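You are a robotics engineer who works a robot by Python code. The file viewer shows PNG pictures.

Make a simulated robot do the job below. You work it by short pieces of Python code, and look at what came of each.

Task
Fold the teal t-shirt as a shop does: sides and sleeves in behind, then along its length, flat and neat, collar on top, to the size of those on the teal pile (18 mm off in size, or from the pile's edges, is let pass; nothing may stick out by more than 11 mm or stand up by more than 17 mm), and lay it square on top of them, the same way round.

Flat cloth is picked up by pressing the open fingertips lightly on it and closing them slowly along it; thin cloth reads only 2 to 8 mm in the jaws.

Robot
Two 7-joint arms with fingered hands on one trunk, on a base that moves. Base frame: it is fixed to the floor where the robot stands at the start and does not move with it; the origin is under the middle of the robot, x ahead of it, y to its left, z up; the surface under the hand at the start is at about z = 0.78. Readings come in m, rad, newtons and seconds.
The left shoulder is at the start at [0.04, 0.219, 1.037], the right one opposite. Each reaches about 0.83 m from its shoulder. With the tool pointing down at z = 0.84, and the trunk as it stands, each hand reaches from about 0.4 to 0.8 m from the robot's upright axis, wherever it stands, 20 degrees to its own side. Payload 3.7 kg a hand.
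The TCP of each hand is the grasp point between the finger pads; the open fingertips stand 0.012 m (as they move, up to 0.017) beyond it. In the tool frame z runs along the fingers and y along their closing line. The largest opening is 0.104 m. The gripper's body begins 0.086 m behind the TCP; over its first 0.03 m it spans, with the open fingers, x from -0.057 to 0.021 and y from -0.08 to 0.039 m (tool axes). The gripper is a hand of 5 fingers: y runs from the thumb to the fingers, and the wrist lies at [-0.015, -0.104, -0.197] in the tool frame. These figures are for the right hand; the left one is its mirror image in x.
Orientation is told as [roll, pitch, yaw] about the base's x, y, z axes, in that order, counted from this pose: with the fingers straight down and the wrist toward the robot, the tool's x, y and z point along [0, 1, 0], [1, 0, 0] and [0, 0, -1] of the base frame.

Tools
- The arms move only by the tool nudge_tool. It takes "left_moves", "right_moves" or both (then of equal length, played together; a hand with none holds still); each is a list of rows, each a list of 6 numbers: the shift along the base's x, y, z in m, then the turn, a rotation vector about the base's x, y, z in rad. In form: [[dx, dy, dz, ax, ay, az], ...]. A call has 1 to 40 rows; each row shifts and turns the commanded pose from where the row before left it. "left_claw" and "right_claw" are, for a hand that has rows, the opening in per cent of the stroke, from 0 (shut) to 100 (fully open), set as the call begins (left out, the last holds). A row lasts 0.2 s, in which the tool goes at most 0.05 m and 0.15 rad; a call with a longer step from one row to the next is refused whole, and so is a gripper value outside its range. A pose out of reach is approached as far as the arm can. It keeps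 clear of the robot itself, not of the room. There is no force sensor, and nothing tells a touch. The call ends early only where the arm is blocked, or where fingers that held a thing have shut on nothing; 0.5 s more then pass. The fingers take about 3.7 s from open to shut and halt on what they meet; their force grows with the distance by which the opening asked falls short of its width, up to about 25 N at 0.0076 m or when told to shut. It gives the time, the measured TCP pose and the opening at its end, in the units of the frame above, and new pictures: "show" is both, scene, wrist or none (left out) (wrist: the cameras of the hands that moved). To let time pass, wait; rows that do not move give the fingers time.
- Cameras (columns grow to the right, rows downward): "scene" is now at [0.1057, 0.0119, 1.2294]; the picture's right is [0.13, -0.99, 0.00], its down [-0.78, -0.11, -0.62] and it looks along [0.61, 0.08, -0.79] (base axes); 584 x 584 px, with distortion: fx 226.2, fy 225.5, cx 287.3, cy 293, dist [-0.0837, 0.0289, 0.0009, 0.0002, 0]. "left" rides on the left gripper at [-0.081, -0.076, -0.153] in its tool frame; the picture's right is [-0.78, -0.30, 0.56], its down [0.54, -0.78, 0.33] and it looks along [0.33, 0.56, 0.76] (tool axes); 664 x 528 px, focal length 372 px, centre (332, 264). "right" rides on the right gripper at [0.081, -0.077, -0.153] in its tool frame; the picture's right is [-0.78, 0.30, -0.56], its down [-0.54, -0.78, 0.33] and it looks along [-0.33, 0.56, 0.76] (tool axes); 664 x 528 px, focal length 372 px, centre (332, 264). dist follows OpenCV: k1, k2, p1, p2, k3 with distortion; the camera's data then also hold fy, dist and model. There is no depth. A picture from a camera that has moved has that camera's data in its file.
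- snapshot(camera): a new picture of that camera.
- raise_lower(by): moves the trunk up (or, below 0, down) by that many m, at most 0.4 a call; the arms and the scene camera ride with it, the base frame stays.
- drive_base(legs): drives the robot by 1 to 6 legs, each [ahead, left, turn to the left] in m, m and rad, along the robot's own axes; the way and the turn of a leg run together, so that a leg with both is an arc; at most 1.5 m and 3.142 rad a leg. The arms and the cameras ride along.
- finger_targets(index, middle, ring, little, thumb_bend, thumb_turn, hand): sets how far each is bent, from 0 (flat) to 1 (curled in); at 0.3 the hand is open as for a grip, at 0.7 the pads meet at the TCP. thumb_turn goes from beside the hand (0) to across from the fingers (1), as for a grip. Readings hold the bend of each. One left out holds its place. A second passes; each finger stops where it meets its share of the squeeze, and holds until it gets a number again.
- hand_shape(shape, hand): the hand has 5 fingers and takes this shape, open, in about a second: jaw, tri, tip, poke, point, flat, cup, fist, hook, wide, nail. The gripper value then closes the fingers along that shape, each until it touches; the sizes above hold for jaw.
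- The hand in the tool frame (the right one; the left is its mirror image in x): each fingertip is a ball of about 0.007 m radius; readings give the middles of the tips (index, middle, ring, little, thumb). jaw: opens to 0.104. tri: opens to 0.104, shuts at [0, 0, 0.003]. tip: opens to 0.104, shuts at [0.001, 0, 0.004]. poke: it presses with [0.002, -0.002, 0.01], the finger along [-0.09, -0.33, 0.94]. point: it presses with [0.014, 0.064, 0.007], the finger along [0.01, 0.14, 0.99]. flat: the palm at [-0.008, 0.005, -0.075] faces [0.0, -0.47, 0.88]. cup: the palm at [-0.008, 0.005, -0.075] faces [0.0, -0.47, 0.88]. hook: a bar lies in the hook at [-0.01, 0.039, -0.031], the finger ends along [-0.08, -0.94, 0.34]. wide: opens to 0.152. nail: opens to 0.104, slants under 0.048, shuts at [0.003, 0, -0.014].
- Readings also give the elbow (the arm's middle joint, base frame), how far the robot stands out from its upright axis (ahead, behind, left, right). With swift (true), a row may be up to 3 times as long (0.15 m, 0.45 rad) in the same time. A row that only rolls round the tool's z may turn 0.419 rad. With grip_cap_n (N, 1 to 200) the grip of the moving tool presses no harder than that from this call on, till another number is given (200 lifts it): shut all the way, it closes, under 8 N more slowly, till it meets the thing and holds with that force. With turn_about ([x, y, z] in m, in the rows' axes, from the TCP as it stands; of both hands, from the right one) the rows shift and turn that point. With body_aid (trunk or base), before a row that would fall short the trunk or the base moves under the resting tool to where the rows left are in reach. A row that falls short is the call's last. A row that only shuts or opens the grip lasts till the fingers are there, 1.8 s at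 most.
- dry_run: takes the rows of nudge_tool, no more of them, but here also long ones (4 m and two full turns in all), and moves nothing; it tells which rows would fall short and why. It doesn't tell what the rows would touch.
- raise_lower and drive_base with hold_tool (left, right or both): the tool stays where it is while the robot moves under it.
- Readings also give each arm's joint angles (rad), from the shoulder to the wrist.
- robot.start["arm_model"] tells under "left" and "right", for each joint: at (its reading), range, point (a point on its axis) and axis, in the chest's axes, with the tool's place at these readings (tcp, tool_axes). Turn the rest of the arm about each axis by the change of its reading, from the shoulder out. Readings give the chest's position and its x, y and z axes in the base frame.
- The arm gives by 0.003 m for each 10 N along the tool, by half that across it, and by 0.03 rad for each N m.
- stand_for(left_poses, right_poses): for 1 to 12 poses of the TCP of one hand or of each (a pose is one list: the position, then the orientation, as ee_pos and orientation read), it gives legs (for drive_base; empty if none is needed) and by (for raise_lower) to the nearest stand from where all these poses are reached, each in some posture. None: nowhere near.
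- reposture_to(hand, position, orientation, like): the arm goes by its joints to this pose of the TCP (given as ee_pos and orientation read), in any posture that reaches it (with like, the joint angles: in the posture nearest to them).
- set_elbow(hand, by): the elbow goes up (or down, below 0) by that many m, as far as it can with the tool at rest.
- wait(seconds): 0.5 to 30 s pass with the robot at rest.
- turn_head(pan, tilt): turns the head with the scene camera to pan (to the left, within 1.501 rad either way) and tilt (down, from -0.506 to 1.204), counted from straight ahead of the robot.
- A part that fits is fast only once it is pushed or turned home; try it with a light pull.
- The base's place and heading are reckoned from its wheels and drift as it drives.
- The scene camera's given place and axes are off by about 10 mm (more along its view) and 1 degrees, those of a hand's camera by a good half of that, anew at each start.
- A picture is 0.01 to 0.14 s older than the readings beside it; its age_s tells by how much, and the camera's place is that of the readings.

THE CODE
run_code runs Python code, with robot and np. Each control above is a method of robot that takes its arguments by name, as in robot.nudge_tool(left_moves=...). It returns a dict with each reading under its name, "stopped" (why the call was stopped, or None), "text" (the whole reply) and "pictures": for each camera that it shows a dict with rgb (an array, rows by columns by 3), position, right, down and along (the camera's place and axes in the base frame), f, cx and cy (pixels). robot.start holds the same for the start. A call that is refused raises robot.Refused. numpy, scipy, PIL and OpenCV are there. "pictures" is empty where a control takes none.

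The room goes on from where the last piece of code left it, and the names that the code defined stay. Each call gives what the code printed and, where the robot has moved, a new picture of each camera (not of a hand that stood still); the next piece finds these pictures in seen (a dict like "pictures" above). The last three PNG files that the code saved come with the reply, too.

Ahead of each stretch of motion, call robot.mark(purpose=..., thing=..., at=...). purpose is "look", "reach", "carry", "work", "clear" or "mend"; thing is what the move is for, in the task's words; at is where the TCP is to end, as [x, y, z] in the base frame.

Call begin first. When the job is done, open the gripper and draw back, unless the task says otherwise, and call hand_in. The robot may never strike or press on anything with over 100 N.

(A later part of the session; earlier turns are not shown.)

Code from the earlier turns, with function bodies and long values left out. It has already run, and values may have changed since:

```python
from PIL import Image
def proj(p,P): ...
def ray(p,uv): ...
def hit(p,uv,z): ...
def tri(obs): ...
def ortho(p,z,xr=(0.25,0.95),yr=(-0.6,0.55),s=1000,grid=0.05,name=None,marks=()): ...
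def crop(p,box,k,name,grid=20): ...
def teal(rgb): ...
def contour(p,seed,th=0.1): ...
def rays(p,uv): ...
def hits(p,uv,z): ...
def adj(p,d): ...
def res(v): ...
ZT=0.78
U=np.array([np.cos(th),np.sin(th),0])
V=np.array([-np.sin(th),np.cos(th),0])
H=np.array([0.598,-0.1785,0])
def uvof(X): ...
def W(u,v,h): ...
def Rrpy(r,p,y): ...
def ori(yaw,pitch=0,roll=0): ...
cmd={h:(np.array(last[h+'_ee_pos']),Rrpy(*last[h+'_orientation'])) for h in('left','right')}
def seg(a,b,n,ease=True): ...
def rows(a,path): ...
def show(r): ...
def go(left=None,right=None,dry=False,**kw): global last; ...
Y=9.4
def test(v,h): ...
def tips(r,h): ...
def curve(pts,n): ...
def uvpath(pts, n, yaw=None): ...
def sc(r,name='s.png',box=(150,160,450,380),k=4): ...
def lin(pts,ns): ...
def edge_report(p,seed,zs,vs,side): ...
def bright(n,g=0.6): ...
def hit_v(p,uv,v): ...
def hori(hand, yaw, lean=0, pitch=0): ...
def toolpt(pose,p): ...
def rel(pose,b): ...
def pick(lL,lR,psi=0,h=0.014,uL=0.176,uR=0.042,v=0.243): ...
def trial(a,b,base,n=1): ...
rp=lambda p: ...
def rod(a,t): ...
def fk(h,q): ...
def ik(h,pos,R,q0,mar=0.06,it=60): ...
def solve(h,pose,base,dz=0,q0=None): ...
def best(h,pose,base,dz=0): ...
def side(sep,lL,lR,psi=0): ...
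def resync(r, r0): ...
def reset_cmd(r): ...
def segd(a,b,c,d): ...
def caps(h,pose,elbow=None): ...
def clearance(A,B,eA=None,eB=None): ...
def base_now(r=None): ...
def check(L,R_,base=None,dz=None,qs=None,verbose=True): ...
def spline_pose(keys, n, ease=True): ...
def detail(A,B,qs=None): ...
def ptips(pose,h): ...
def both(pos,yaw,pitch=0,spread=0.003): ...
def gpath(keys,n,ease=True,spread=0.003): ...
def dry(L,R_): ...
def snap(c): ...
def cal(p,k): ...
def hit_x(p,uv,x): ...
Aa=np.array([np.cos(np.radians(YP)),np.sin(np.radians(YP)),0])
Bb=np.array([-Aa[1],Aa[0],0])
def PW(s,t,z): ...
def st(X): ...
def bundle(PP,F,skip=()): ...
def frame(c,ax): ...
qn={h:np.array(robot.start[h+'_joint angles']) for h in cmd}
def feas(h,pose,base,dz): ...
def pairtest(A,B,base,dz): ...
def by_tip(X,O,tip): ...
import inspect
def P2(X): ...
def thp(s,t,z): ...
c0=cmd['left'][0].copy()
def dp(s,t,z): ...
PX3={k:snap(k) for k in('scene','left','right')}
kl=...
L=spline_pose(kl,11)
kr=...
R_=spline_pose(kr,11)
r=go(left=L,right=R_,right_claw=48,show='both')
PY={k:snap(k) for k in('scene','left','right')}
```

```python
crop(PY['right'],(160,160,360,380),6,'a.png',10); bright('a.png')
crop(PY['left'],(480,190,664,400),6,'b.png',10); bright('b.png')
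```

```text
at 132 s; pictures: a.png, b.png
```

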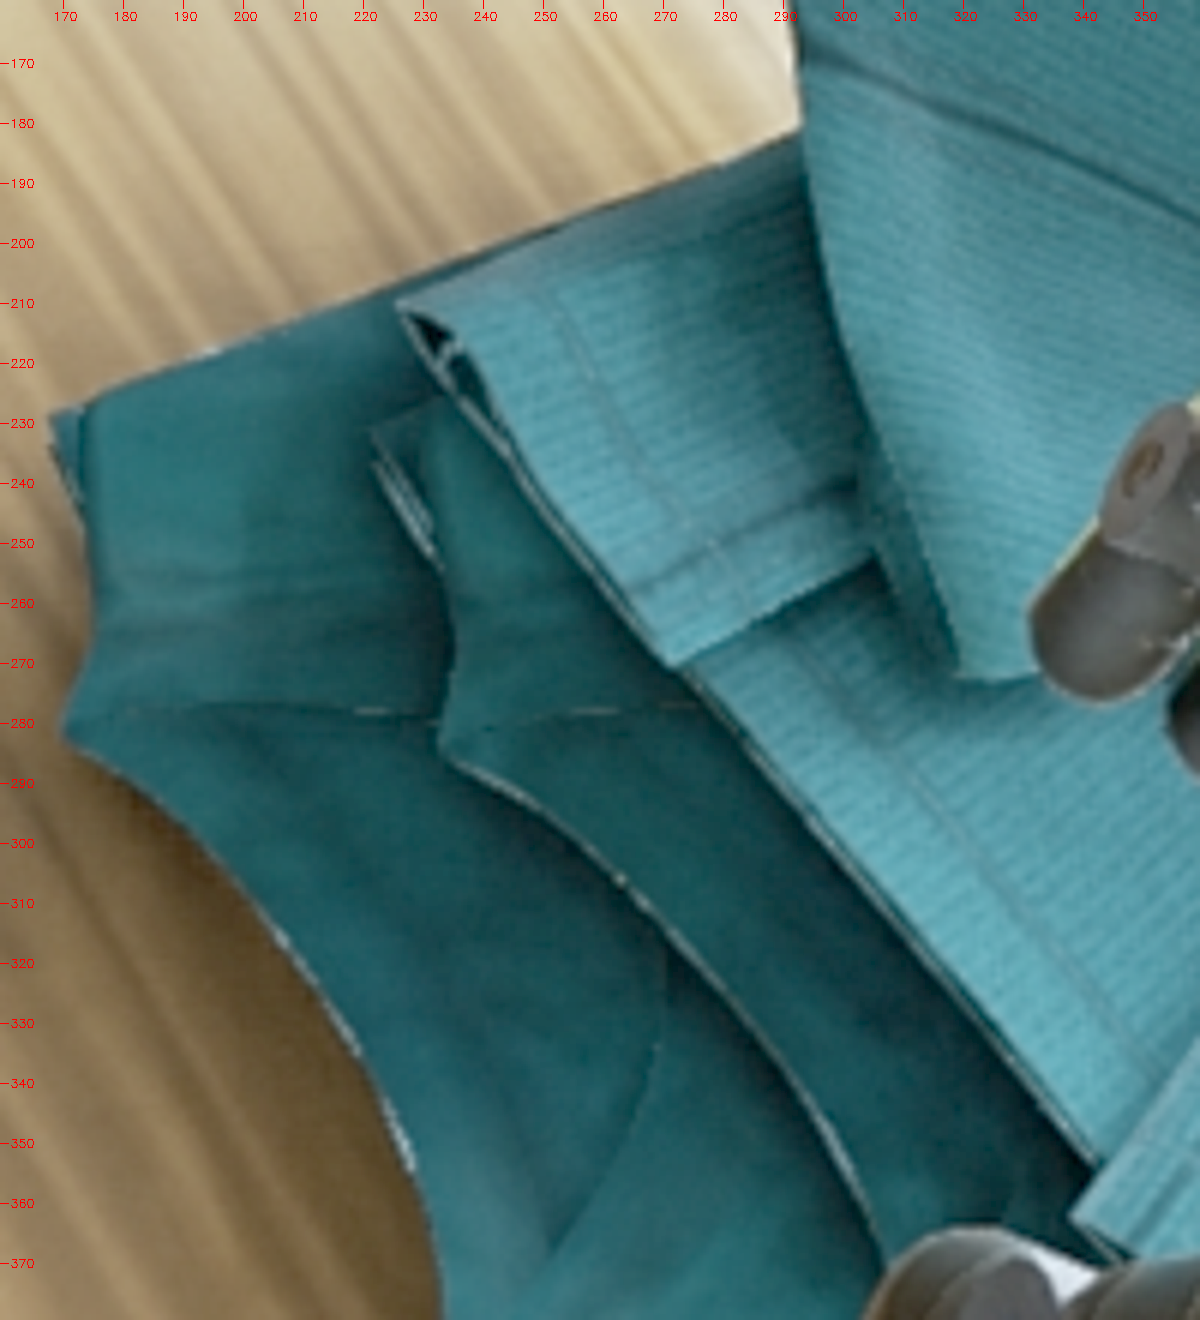

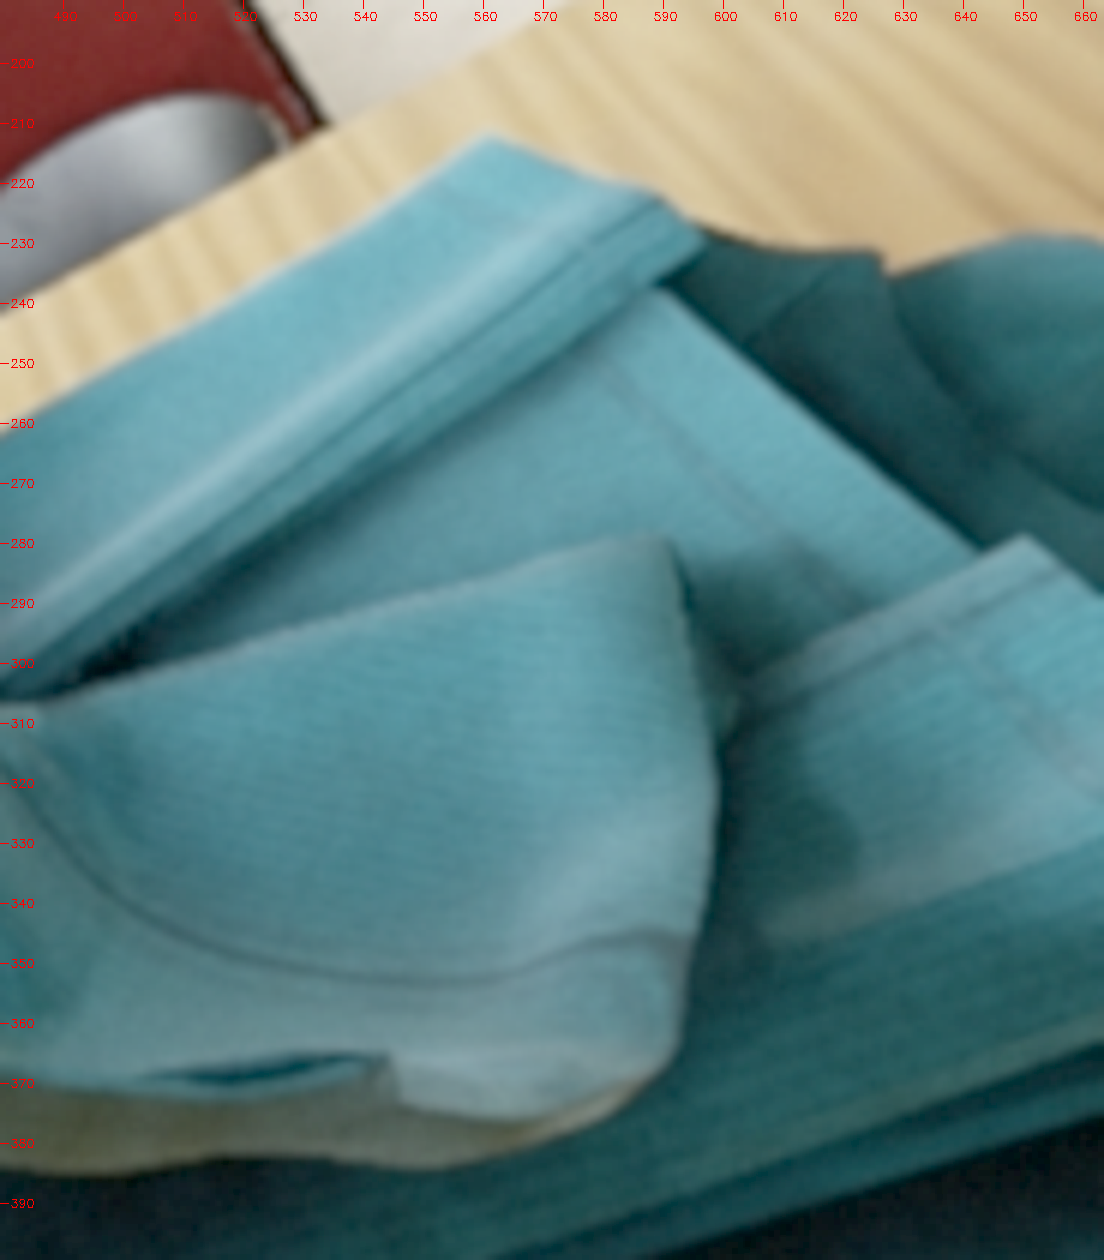

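```python
PP={k:cal(PY[k],k) for k in PY}; PP['left3']=cal(PX3['left'],'left'); PP['right3']=cal(PX3['right'],'right')
F={'hemL':{'right':(226,210.5),'scene':(297,330),'left3':(306,470)},
   'loop':{'right':(238,215),'scene':(301,327),'left3':(308,421)},
   'flapL':{'right':(271.5,271),'left':(650,279),'left3':(372,350)},
   'flapR':{'right':(338,362.5),'left':(596,229),'scene':(356,325)},
   'hemR':{'left':(560.5,212),'scene':(375,320)},
   'p3NL':{'right':(232.5,285),'scene':(319,340),'left3':(424,396),'right3':(86.5,365.5)},
   'p3NR':{'left':(626,231.5),'left3':(476,275),'right3':(206,385)},
   'p3sh':{'right':(221.5,231),'left3':(347,497)},
   'p2NL':{'right':(170,282),'scene':(306.5,357),'right3':(39.5,411)},
   'p2NR':{'right':(235,388),'scene':(345,356.5),'right3':(146,449),'left3':(552,316)},
   'slv':{'right':(319,273),'left':(589,279),'scene':(329,315)},
   }
CY,s_=bundle(PP,F,skip=('slv','loop'))
for n in F:
    X,e=tri([(CY[k],uv) for k,uv in F[n].items()]); print(n,st(X).round(4),round(X[2],4),np.round(np.array(e)*1000,1))
print(s_.x[:30].round(4).reshape(5,6))
T=tips(r,'right'); print(st(T).round(4),T[:,2].round(4))
for k in('left','scene','right'): print(k,proj(CY[k],T).round(0).tolist())
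# hem edge line from left cam and right cam
for z in(0.84,0.845,0.85): print(z,st(hit(CY['left'],(615,259),z)).round(4),st(hit(CY['right'],(305,313),z)).round(4))
```

```text
hemL [-0.1881  0.0697] 0.8497 [0.9 0.6 0.3]
loop [-0.1863  0.0566] 0.8617 [0.8 2.6 2.1]
flapL [-0.186   0.0017] 0.8564 [0.5 0.5 0.5]
flapR [-0.1806 -0.0884] 0.8573 [1.4 0.3 1.3]
hemR [-0.1643 -0.1449] 0.8581 [0.3 0.3]
p3NL [-0.2116  0.0118] 0.8337 [0.6 1.4 0.7 0.4]
p3NR [-0.202  -0.0914] 0.8363 [0.5 0.5 0.1]
p3sh [-0.1923  0.065 ] 0.8276 [0.1 0.1]
p2NL [-0.2495  0.0449] 0.8142 [0.1 0.1 0.2]
p2NR [-0.2486 -0.0584] 0.8154 [1.  2.  0.5 1.2]
slv [-0.1507 -0.0194] 0.8606 [2.  0.6 1.5]
[[-0.0011 -0.0003 -0.0001 -0.0012  0.0014  0.0007]
 [ 0.0027  0.0018 -0.0047  0.0063 -0.002  -0.    ]
 [-0.0012 -0.0039  0.0014 -0.0046  0.0007  0.0021]
 [ 0.004   0.0002  0.0012  0.0016 -0.0024 -0.0004]
 [-0.0045  0.0022  0.0022  0.0017  0.0027  0.0018]]
[[-0.1973 -0.0478]
 [-0.1874 -0.0608]
 [-0.2013 -0.1098]
 [-0.194  -0.12  ]
 [-0.2453 -0.0915]] [0.9547 0.9516 1.0047 1.0076 0.9542]
left [[593.0, 155.0], [575.0, 160.0], [548.0, 86.0], [535.0, 87.0], [634.0, 106.0]]
scene [[350.0, 311.0], [355.0, 308.0], [385.0, 299.0], [389.0, 295.0], [374.0, 329.0]]
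right [[338.0, 273.0], [362.0, 286.0], [463.0, 348.0], [494.0, 358.0], [313.0, 393.0]]
0.84 [-0.1788 -0.0557] [-0.1743 -0.0396]
0.845 [-0.1781 -0.0498] [-0.1765 -0.0404]
0.85 [-0.1774 -0.0439] [-0.1788 -0.0412]
at 132 s; pictures: none, as the robot has not moved
```

```python
for nm,o,i in(('index',{'left':(585,156),'scene':(349,308),'right':(343,264)},0),('thumb',{'left':(623,108),'scene':(372.5,327),'right':(317,380)},4)):
    X,e=tri([(CY[k],uv) for k,uv in o.items()]); print(nm,(st(X)-st(T[i])).round(4),round(X[2]-T[i,2],4),np.round(np.array(e)*1000,1))
OH=hori('right',70,0,0)
L=seg(cmd['left'],(PW(0.02,0.15,1.052),hori('left',-80,0,-33)),6)+[(PW(0.02,0.15,1.052),hori('left',-80,0,-33))]*3
kr=[(0,cmd['right']),(0.6,(PW(-0.19,0.02,0.93),hori('right',62,4,0))),(1,(PW(-0.167,0.053,0.885),OH))]
R_=spline_pose(kr,9)
check(L,R_); print(dry(L,R_))
```

```text
index [0.0049 0.0025] 0.0029 [0.6 0.6 0.7]
thumb [0.0051 0.0028] 0.0025 [2.9 1.6 1.4]
[(0, 0, 212), (0, 0, 196), (0, 0, 182), (0, 0, 170), (0, 0, 163), (0, 0, 157), (0, 0, 150), (0, 0, 147), (0, 0, 145)]
every row is in reach
at 133 s; pictures: scene
```

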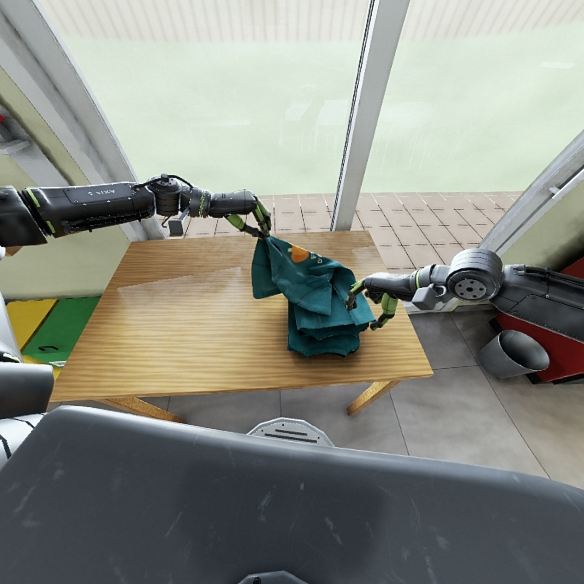

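```python
robot.mark(purpose='mend',thing='teal t-shirt: reach the hem corner',at=[float(x) for x in PW(-0.167,0.053,0.858)])
r=go(left=L,right=R_,show='both')
PY2={k:snap(k) for k in('scene','left','right')}
crop(PY2['left'],(400,200,664,480),4,'a.png'); bright('a.png',0.7)
crop(PY2['right'],(200,180,480,460),4,'b.png'); bright('b.png',0.7)
crop(PY2['scene'],(220,190,400,370),6,'c.png',10); bright('c.png')
```

```text
t 136.3 stopped None
left [ 0.6596 -0.1805  1.0526] err mm [-0.7  0.9  0.6] rot [-0.002  0.002 -0.001] gap 0.0 bend [0.7, 0.71, 0.72, 0.72, 0.7, 1.0]
right [ 0.4818 -0.294   0.8862] err mm [-1.1  1.   1.2] rot [-0.001  0.003 -0.002] gap 0.0492 bend [0.51, 0.51, 0.95, 0.96, 0.52, 1.0]
at 137 s; pictures: scene, right, left, a.png, b.png, c.png
```

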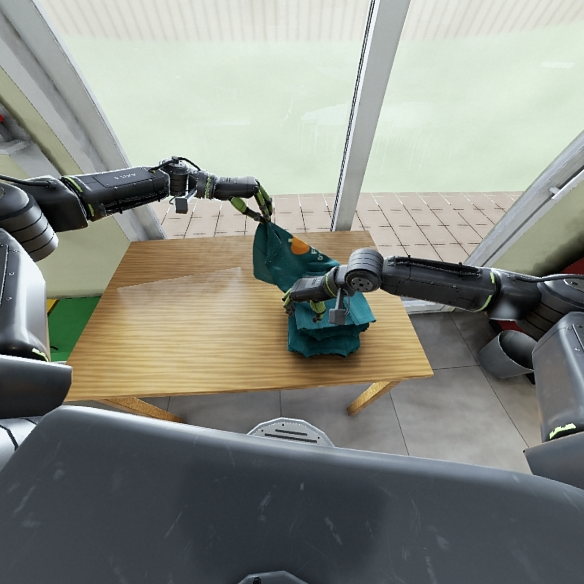

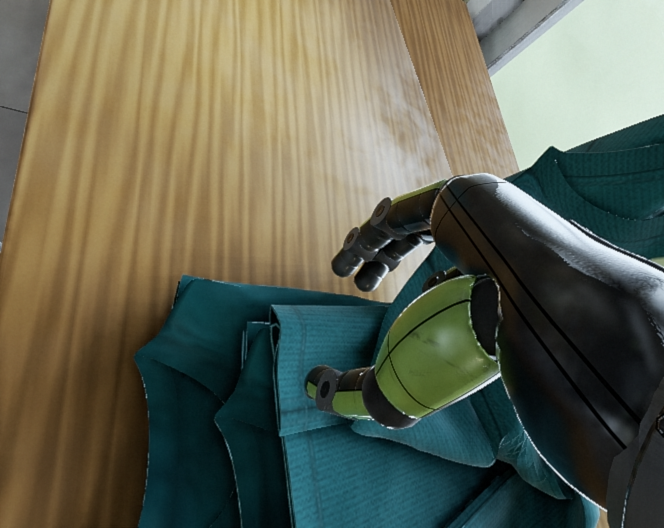

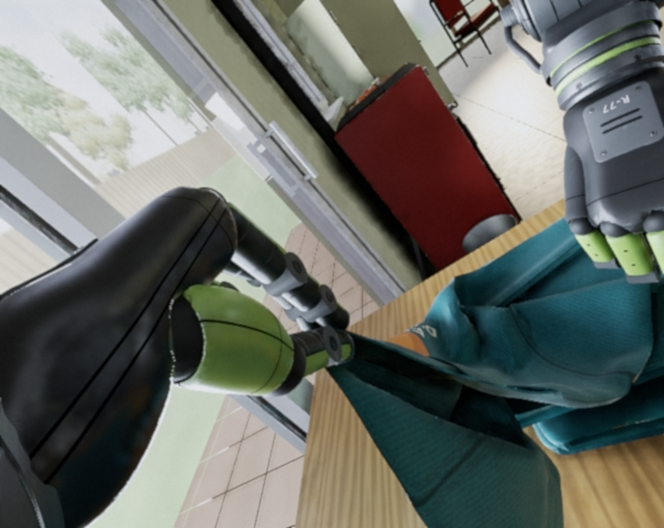

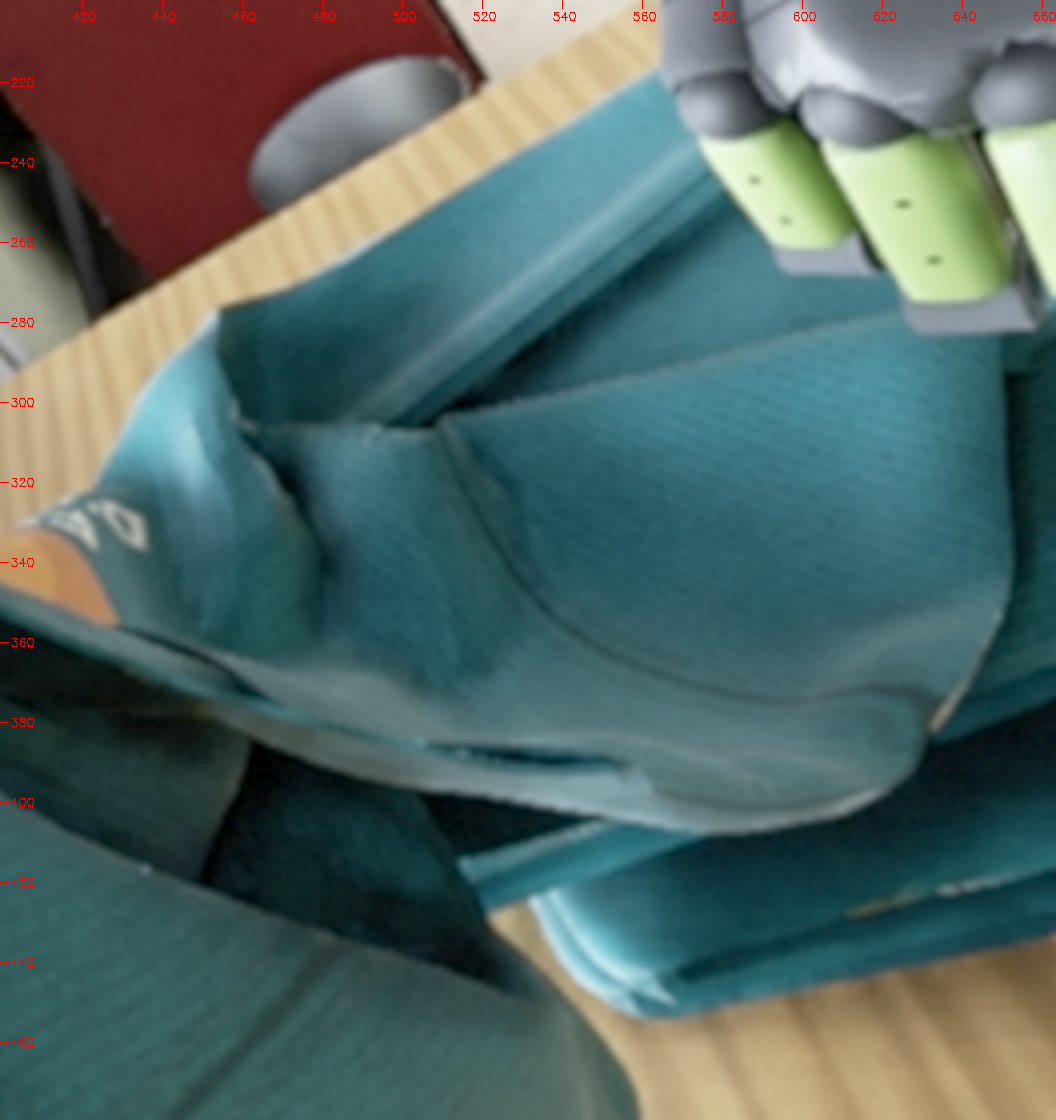

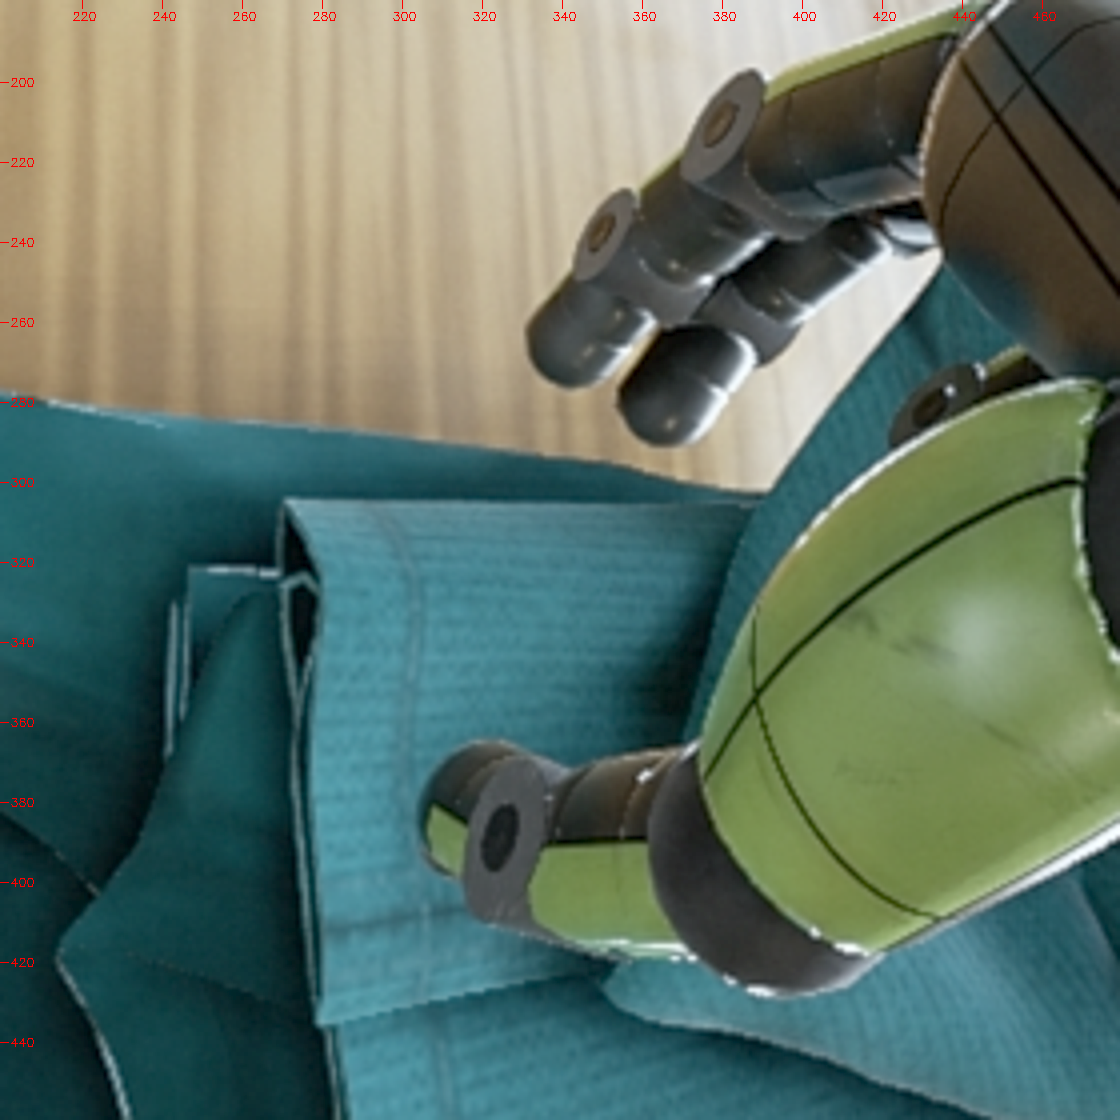

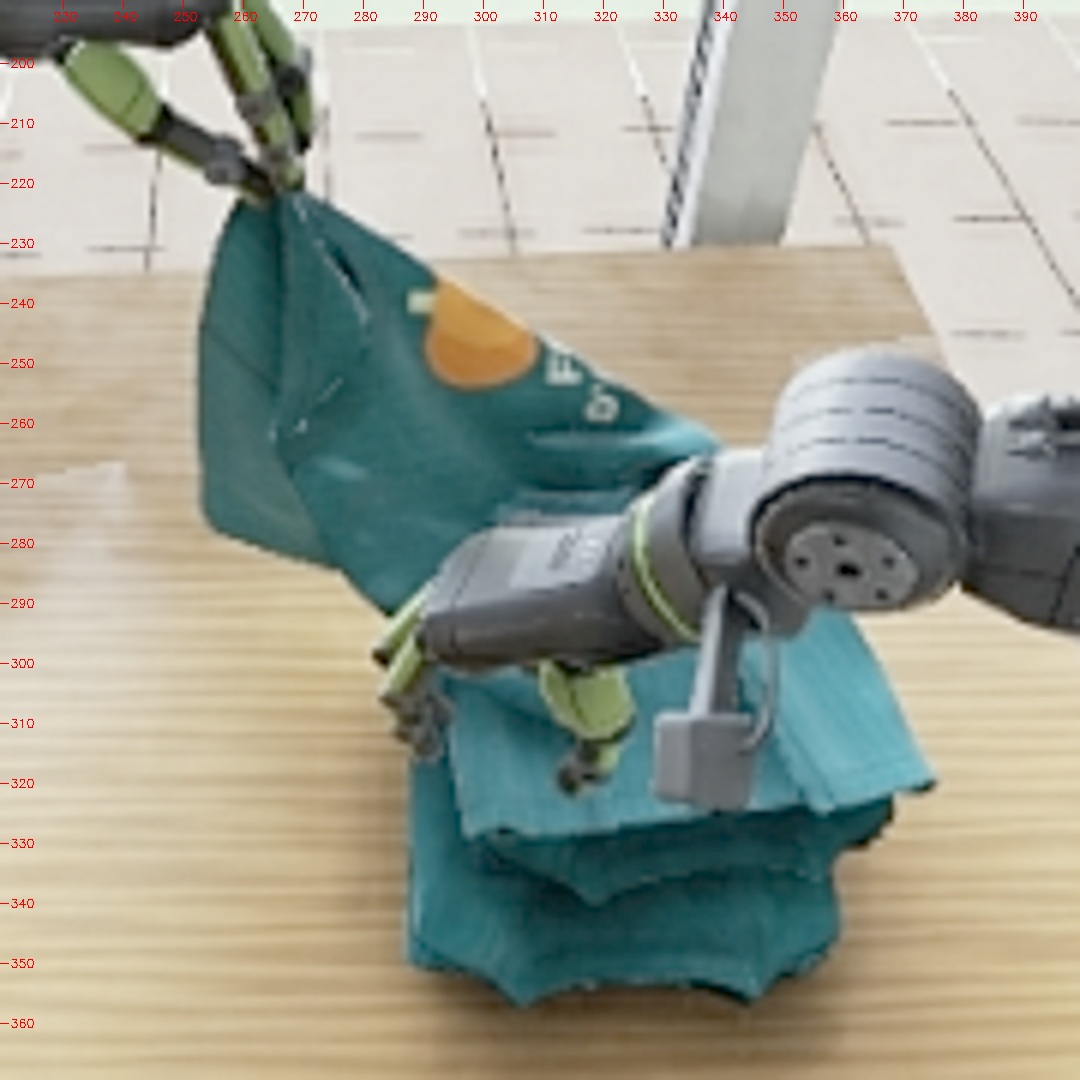

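```python
PP['right2']=cal(PY2['right'],'right')
for n,uv in(('hemL',(270.5,304)),('flapL',(278.5,435.5)),('p3NL',(214,419)),('p3sh',(247,321)),('p2NL',(136,357)),('loop',(278,322))): F[n]['right2']=uv
CY,s_=bundle(PP,F,skip=('slv','loop'))
for n in F:
    X,e=tri([(CY[k],uv) for k,uv in F[n].items()]); print(n,st(X).round(4),round(X[2],4),np.round(np.array(e)*1000,1))
T=tips(r,'right'); print(st(T).round(4),T[:,2].round(4))
for nm,o,i in(('index',{'scene':(290,313),'right2':(343,264)},0),('thumb',{'scene':(315,319),'right2':(317,380)},4)):
    X,e=tri([(CY[k],uv) for k,uv in o.items()]); print(nm,st(X).round(4),round(X[2],4),np.round(np.array(e)*1000,1))
    d=np.linalg.norm(T[i]-PY2['right']['position']); X=CY['right2']['position']+d*ray(CY['right2'],o['right2']); print('  by range',st(X).round(4),round(X[2],4))
```

```text
hemL [-0.1879  0.0716] 0.8491 [0.7 0.8 0.5 0.5]
loop [-0.1871  0.0586] 0.8613 [1.7 2.5 2.  1.8]
flapL [-0.1862  0.0036] 0.8558 [0.8 0.4 0.5 0.6]
flapR [-0.1805 -0.0867] 0.8566 [1.3 0.3 1.4]
hemR [-0.1643 -0.1432] 0.8573 [0.2 0.2]
p3NL [-0.2115  0.0134] 0.8329 [0.7 1.5 0.7 0.2 0.3]
p3NR [-0.2019 -0.0899] 0.8354 [0.5 0.5 0.1]
p3sh [-0.1924  0.0668] 0.8269 [0.1 0.2 0.3]
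p2NL [-0.2491  0.0467] 0.8133 [0.3 0.2 0.1 0.5]
p2NR [-0.2485 -0.0567] 0.8145 [1.  2.  0.6 1.2]
slv [-0.1507 -0.0177] 0.86 [1.9 0.4 1.6]
[[-0.1628  0.0861]
 [-0.1475  0.0796]
 [-0.148   0.0366]
 [-0.1376  0.0319]
 [-0.1826  0.0243]] [0.8817 0.8827 0.9424 0.9483 0.8835]
index [-0.157   0.0897] 0.8816 [1.1 1.1]
  by range [-0.161  0.088] 0.8852
thumb [-0.1827  0.0271] 0.8913 [1.9 1.9]
  by range [-0.1808  0.0275] 0.8846
at 137 s; pictures: none, as the robot has not moved
```

```python
R_=seg(cmd['right'],(PW(-0.162,0.051,0.858),OH),4)
r=go(right=R_,show='wrist')
crop(r['pictures']['right'],(200,180,480,460),4,'b.png'); bright('b.png',0.7)
```

```text
t 138.0 stopped None
left [ 0.6595 -0.1807  1.0526] err mm [-0.8  0.7  0.6] rot [-0.002  0.    -0.002] gap 0.0 bend [0.7, 0.71, 0.72, 0.72, 0.7, 1.0]
right [ 0.4868 -0.2956  0.8599] err mm [-1.2  0.9  1.9] rot [-0.001  0.003 -0.002] gap 0.0492 bend [0.51, 0.51, 0.95, 0.96, 0.52, 1.0]
at 138 s; pictures: scene, right, b.png
```

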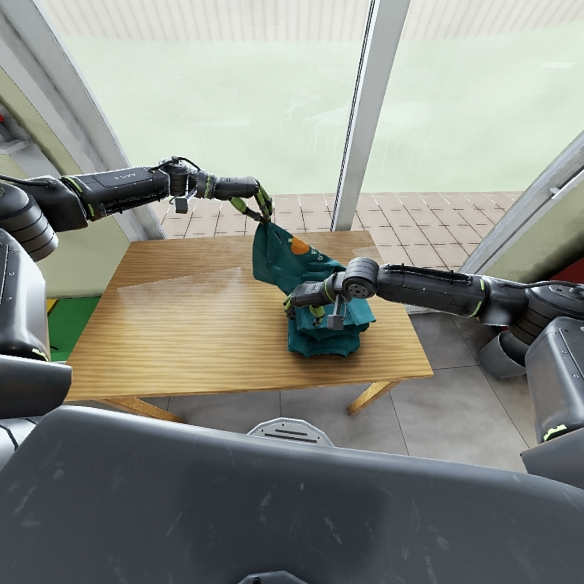

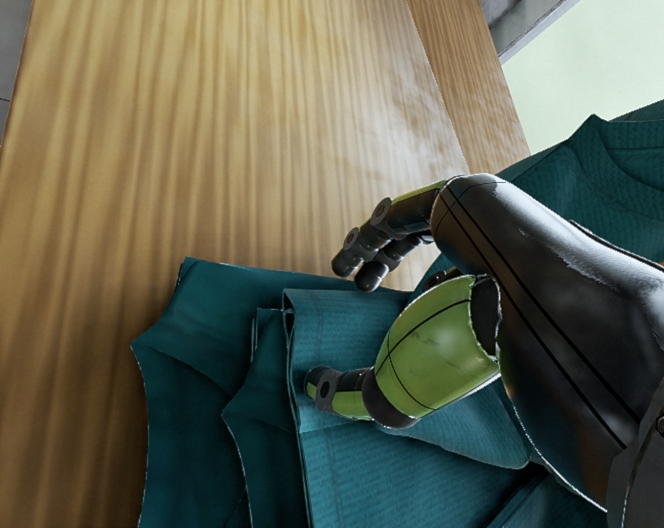

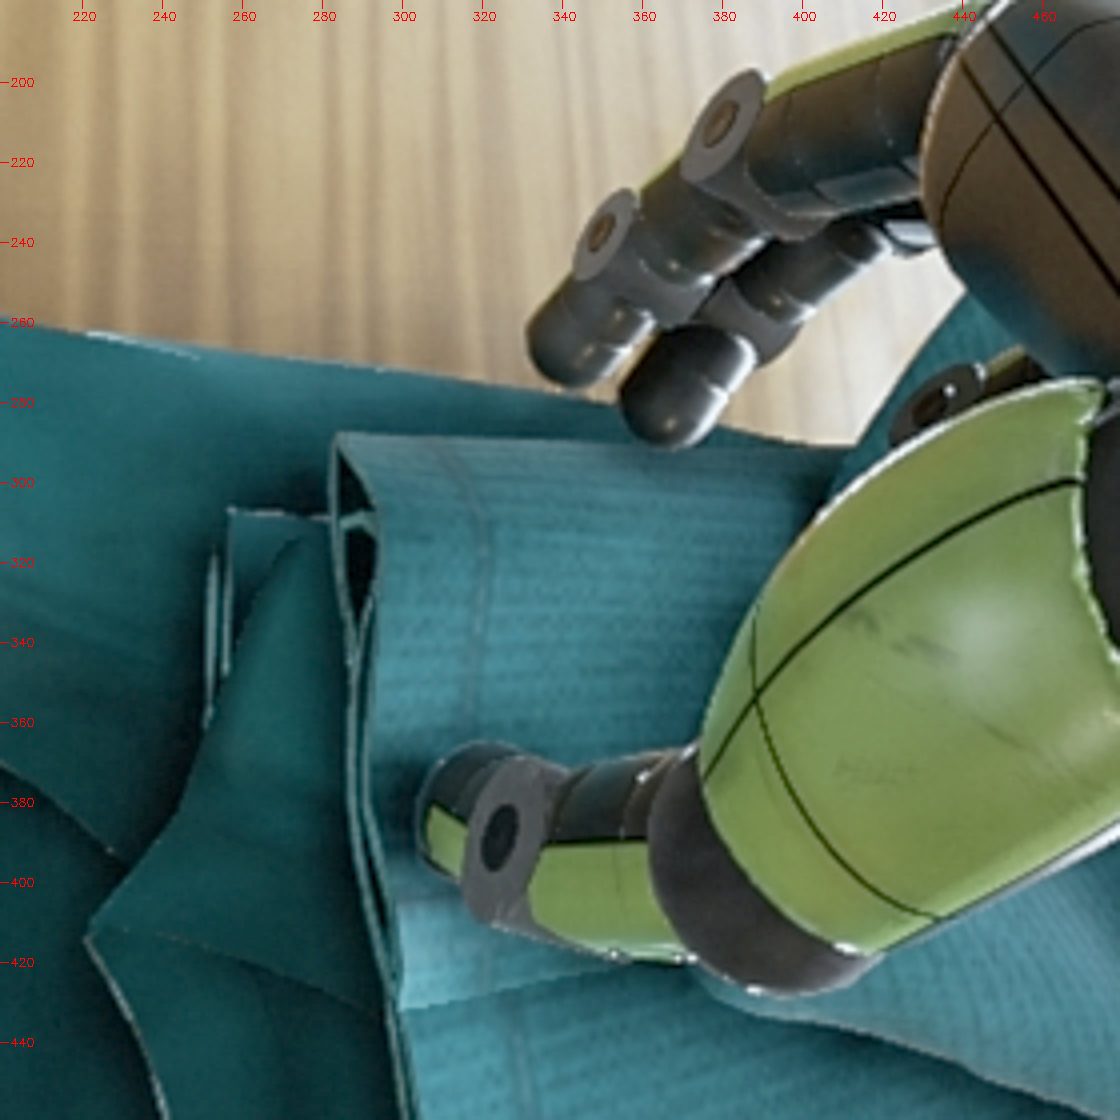

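```python
r=go(right=[cmd['right']]*9,right_claw=0,show='wrist')
crop(r['pictures']['right'],(200,180,480,460),4,'a.png'); bright('a.png',0.7)
R_=seg(cmd['right'],(PW(-0.162,0.051,0.89),OH),3)
r=go(right=R_,show='both')
crop(r['pictures']['right'],(200,180,480,460),4,'b.png'); bright('b.png',0.7)
crop(r['pictures']['scene'],(220,190,400,370),6,'c.png',10); bright('c.png')
```

```text
t 142.4 stopped None
left [ 0.6594 -0.1805  1.0526] err mm [-0.9  0.9  0.6] rot [-0.002  0.    -0.002] gap 0.0 bend [0.7, 0.71, 0.72, 0.72, 0.7, 1.0]
right [ 0.4871 -0.2956  0.8603] err mm [-0.9  0.9  2.3] rot [-0.002  0.001 -0.002] gap 0.0 bend [0.7, 0.7, 1.0, 1.0, 0.7, 1.0]
t 143.4 stopped None
left [ 0.6594 -0.1806  1.0527] err mm [-0.9  0.8  0.7] rot [-0.002  0.    -0.002] gap 0.0 bend [0.7, 0.71, 0.72, 0.72, 0.7, 1.0]
right [ 0.4867 -0.2959  0.8917] err mm [-1.3  0.6  1.7] rot [-0.002  0.001 -0.004] gap 0.0 bend [0.7, 0.7, 1.0, 1.0, 0.7, 1.0]
at 144 s; pictures: scene, right, a.png, b.png, c.png
```

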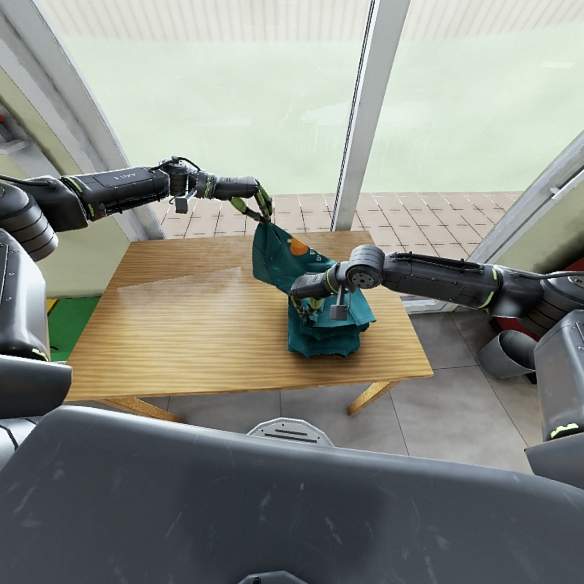

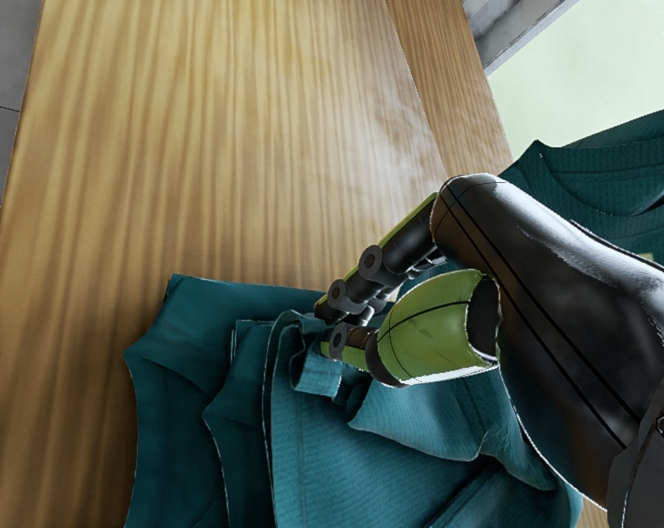

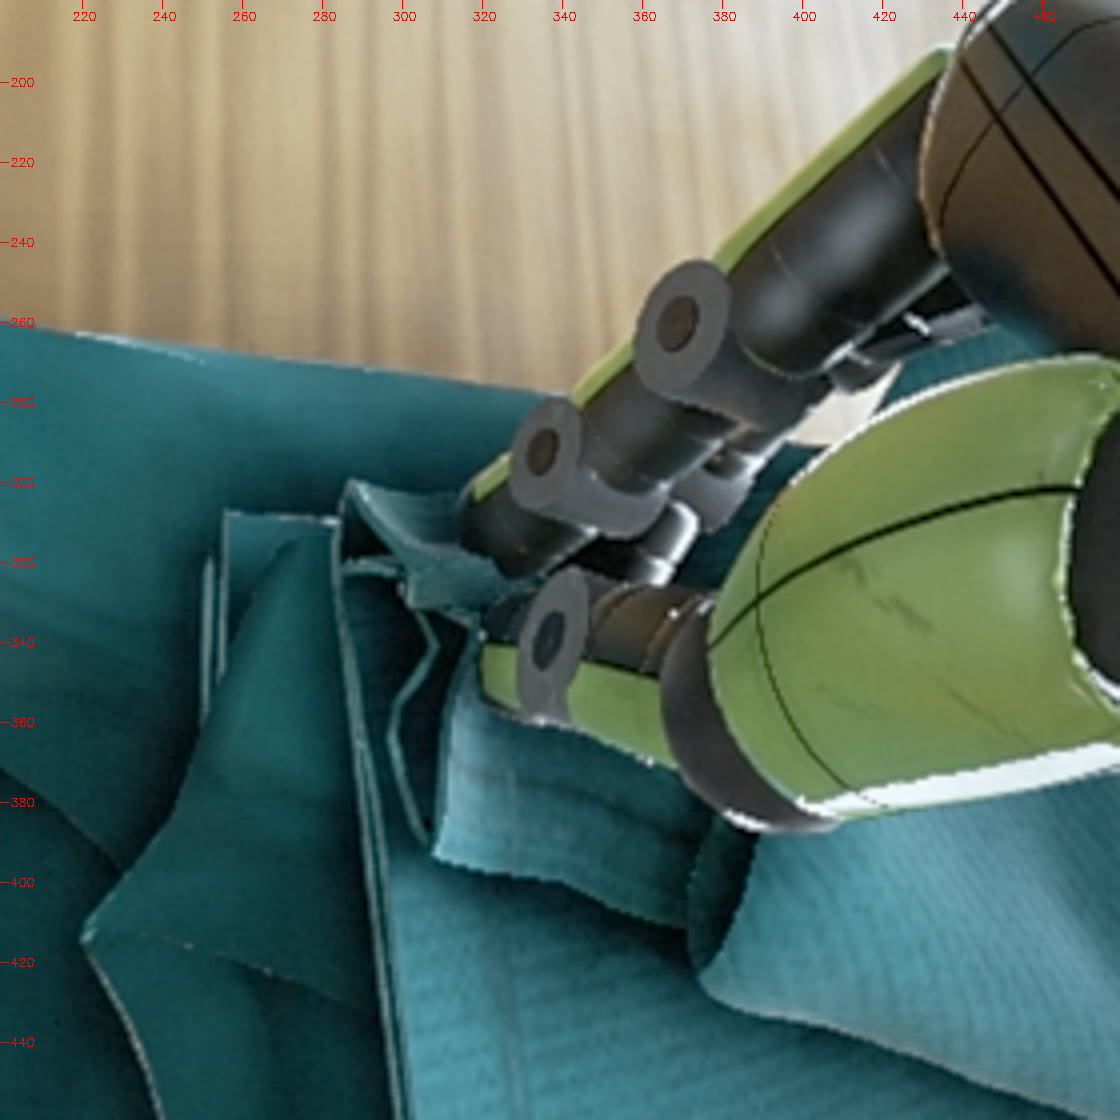

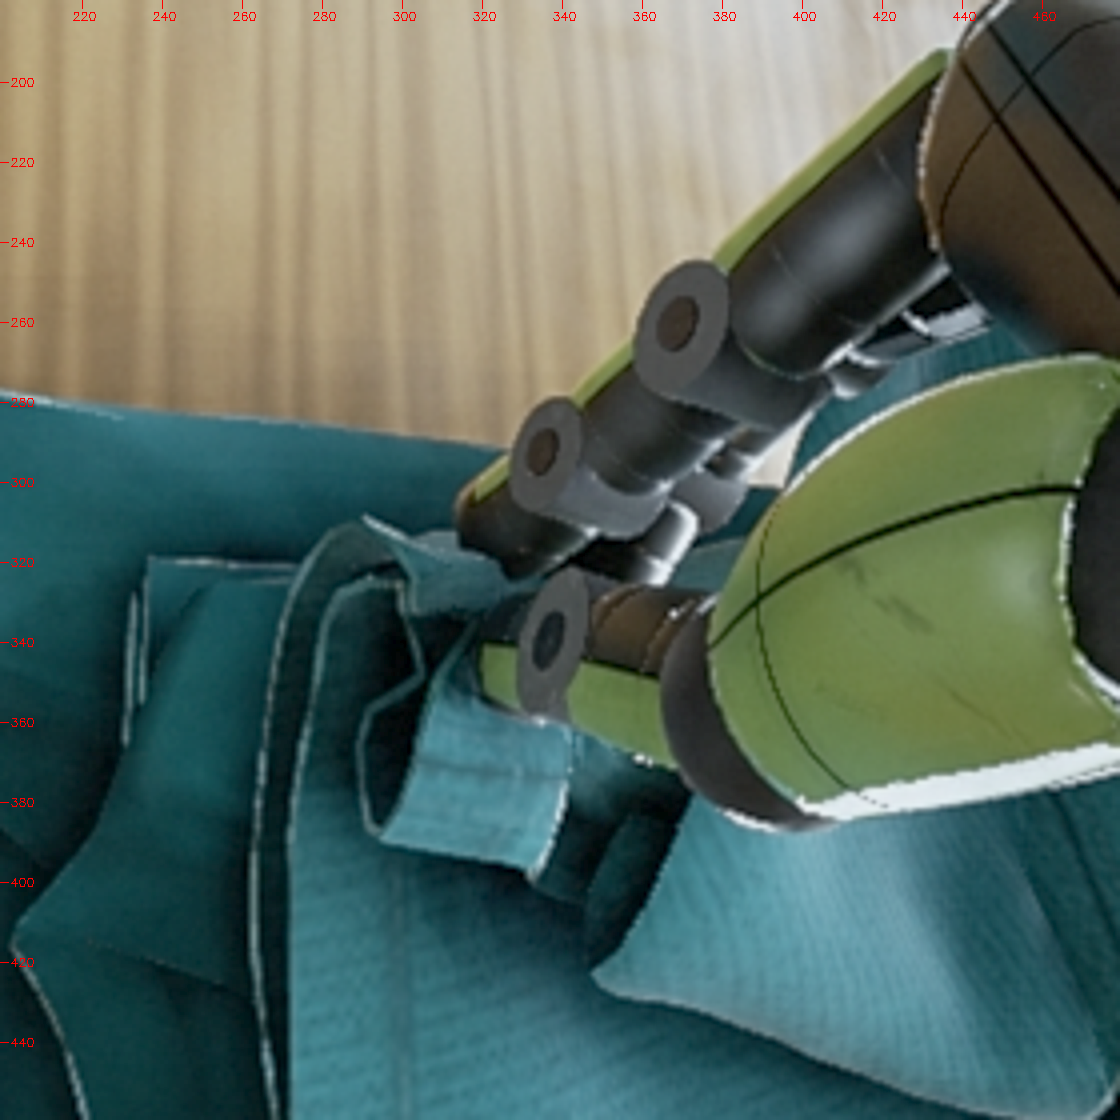

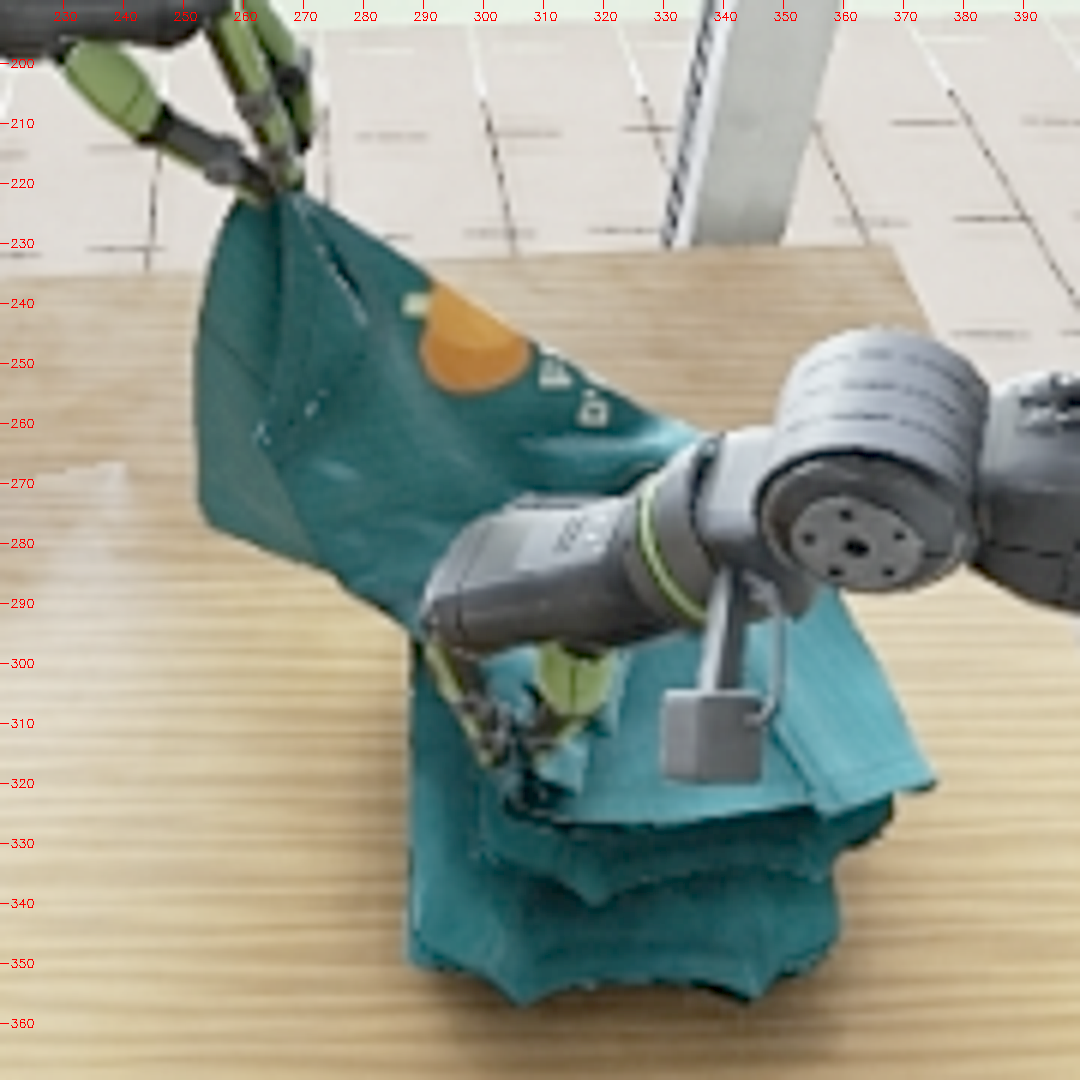

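```python
ps=cal(snap('scene'),'scene')
TC={n:hit(ps,uv,0.782) for n,uv in(('FL',(131,242)),('FR',(368.5,231)),('NR',(432,373.5)),('N1',(90,398)),('L1',(88,323)))}
for n in TC: print(n,TC[n].round(3))
ortho(ps,0.782,xr=(0.15,1.05),yr=(-0.7,0.6),s=900,grid=0.1,name='a.png')
print(H,U,V,Y,ZT); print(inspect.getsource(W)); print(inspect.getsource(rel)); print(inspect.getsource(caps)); print(qn)
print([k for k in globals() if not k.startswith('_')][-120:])
```

```text
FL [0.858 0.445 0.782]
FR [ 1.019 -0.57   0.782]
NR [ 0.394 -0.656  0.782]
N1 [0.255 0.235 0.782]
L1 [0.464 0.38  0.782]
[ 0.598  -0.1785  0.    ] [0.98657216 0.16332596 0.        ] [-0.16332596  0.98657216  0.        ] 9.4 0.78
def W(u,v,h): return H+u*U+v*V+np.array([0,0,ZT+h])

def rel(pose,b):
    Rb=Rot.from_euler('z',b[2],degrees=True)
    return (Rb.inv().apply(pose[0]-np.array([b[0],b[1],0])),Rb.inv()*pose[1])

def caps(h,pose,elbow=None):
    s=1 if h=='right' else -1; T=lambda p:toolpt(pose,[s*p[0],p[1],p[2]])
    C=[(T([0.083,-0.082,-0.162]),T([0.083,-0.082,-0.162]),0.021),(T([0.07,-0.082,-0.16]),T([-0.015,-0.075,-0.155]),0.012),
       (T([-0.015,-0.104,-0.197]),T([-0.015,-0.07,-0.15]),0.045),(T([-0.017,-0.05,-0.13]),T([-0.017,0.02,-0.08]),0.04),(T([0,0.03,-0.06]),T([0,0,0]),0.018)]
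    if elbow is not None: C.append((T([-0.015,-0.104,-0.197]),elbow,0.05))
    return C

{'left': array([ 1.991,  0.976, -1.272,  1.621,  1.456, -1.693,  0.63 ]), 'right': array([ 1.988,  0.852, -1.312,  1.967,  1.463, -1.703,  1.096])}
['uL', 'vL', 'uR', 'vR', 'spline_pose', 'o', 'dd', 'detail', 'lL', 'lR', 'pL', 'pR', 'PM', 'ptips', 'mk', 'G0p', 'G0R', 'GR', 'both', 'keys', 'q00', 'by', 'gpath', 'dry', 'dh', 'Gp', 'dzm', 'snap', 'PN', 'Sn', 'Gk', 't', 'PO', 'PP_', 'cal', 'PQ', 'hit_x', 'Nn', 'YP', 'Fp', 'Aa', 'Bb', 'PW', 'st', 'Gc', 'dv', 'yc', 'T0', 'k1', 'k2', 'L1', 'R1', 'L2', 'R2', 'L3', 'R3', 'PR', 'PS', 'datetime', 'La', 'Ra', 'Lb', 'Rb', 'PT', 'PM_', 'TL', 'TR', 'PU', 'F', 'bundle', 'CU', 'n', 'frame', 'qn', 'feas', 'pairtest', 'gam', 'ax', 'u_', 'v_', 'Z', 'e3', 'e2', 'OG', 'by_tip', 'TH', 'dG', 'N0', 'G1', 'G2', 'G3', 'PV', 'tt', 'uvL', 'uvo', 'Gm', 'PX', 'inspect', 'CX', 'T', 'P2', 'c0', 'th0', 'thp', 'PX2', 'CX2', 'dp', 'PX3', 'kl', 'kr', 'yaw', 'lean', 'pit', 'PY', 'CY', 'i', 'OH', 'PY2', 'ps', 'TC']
at 144 s; pictures: a.png
```

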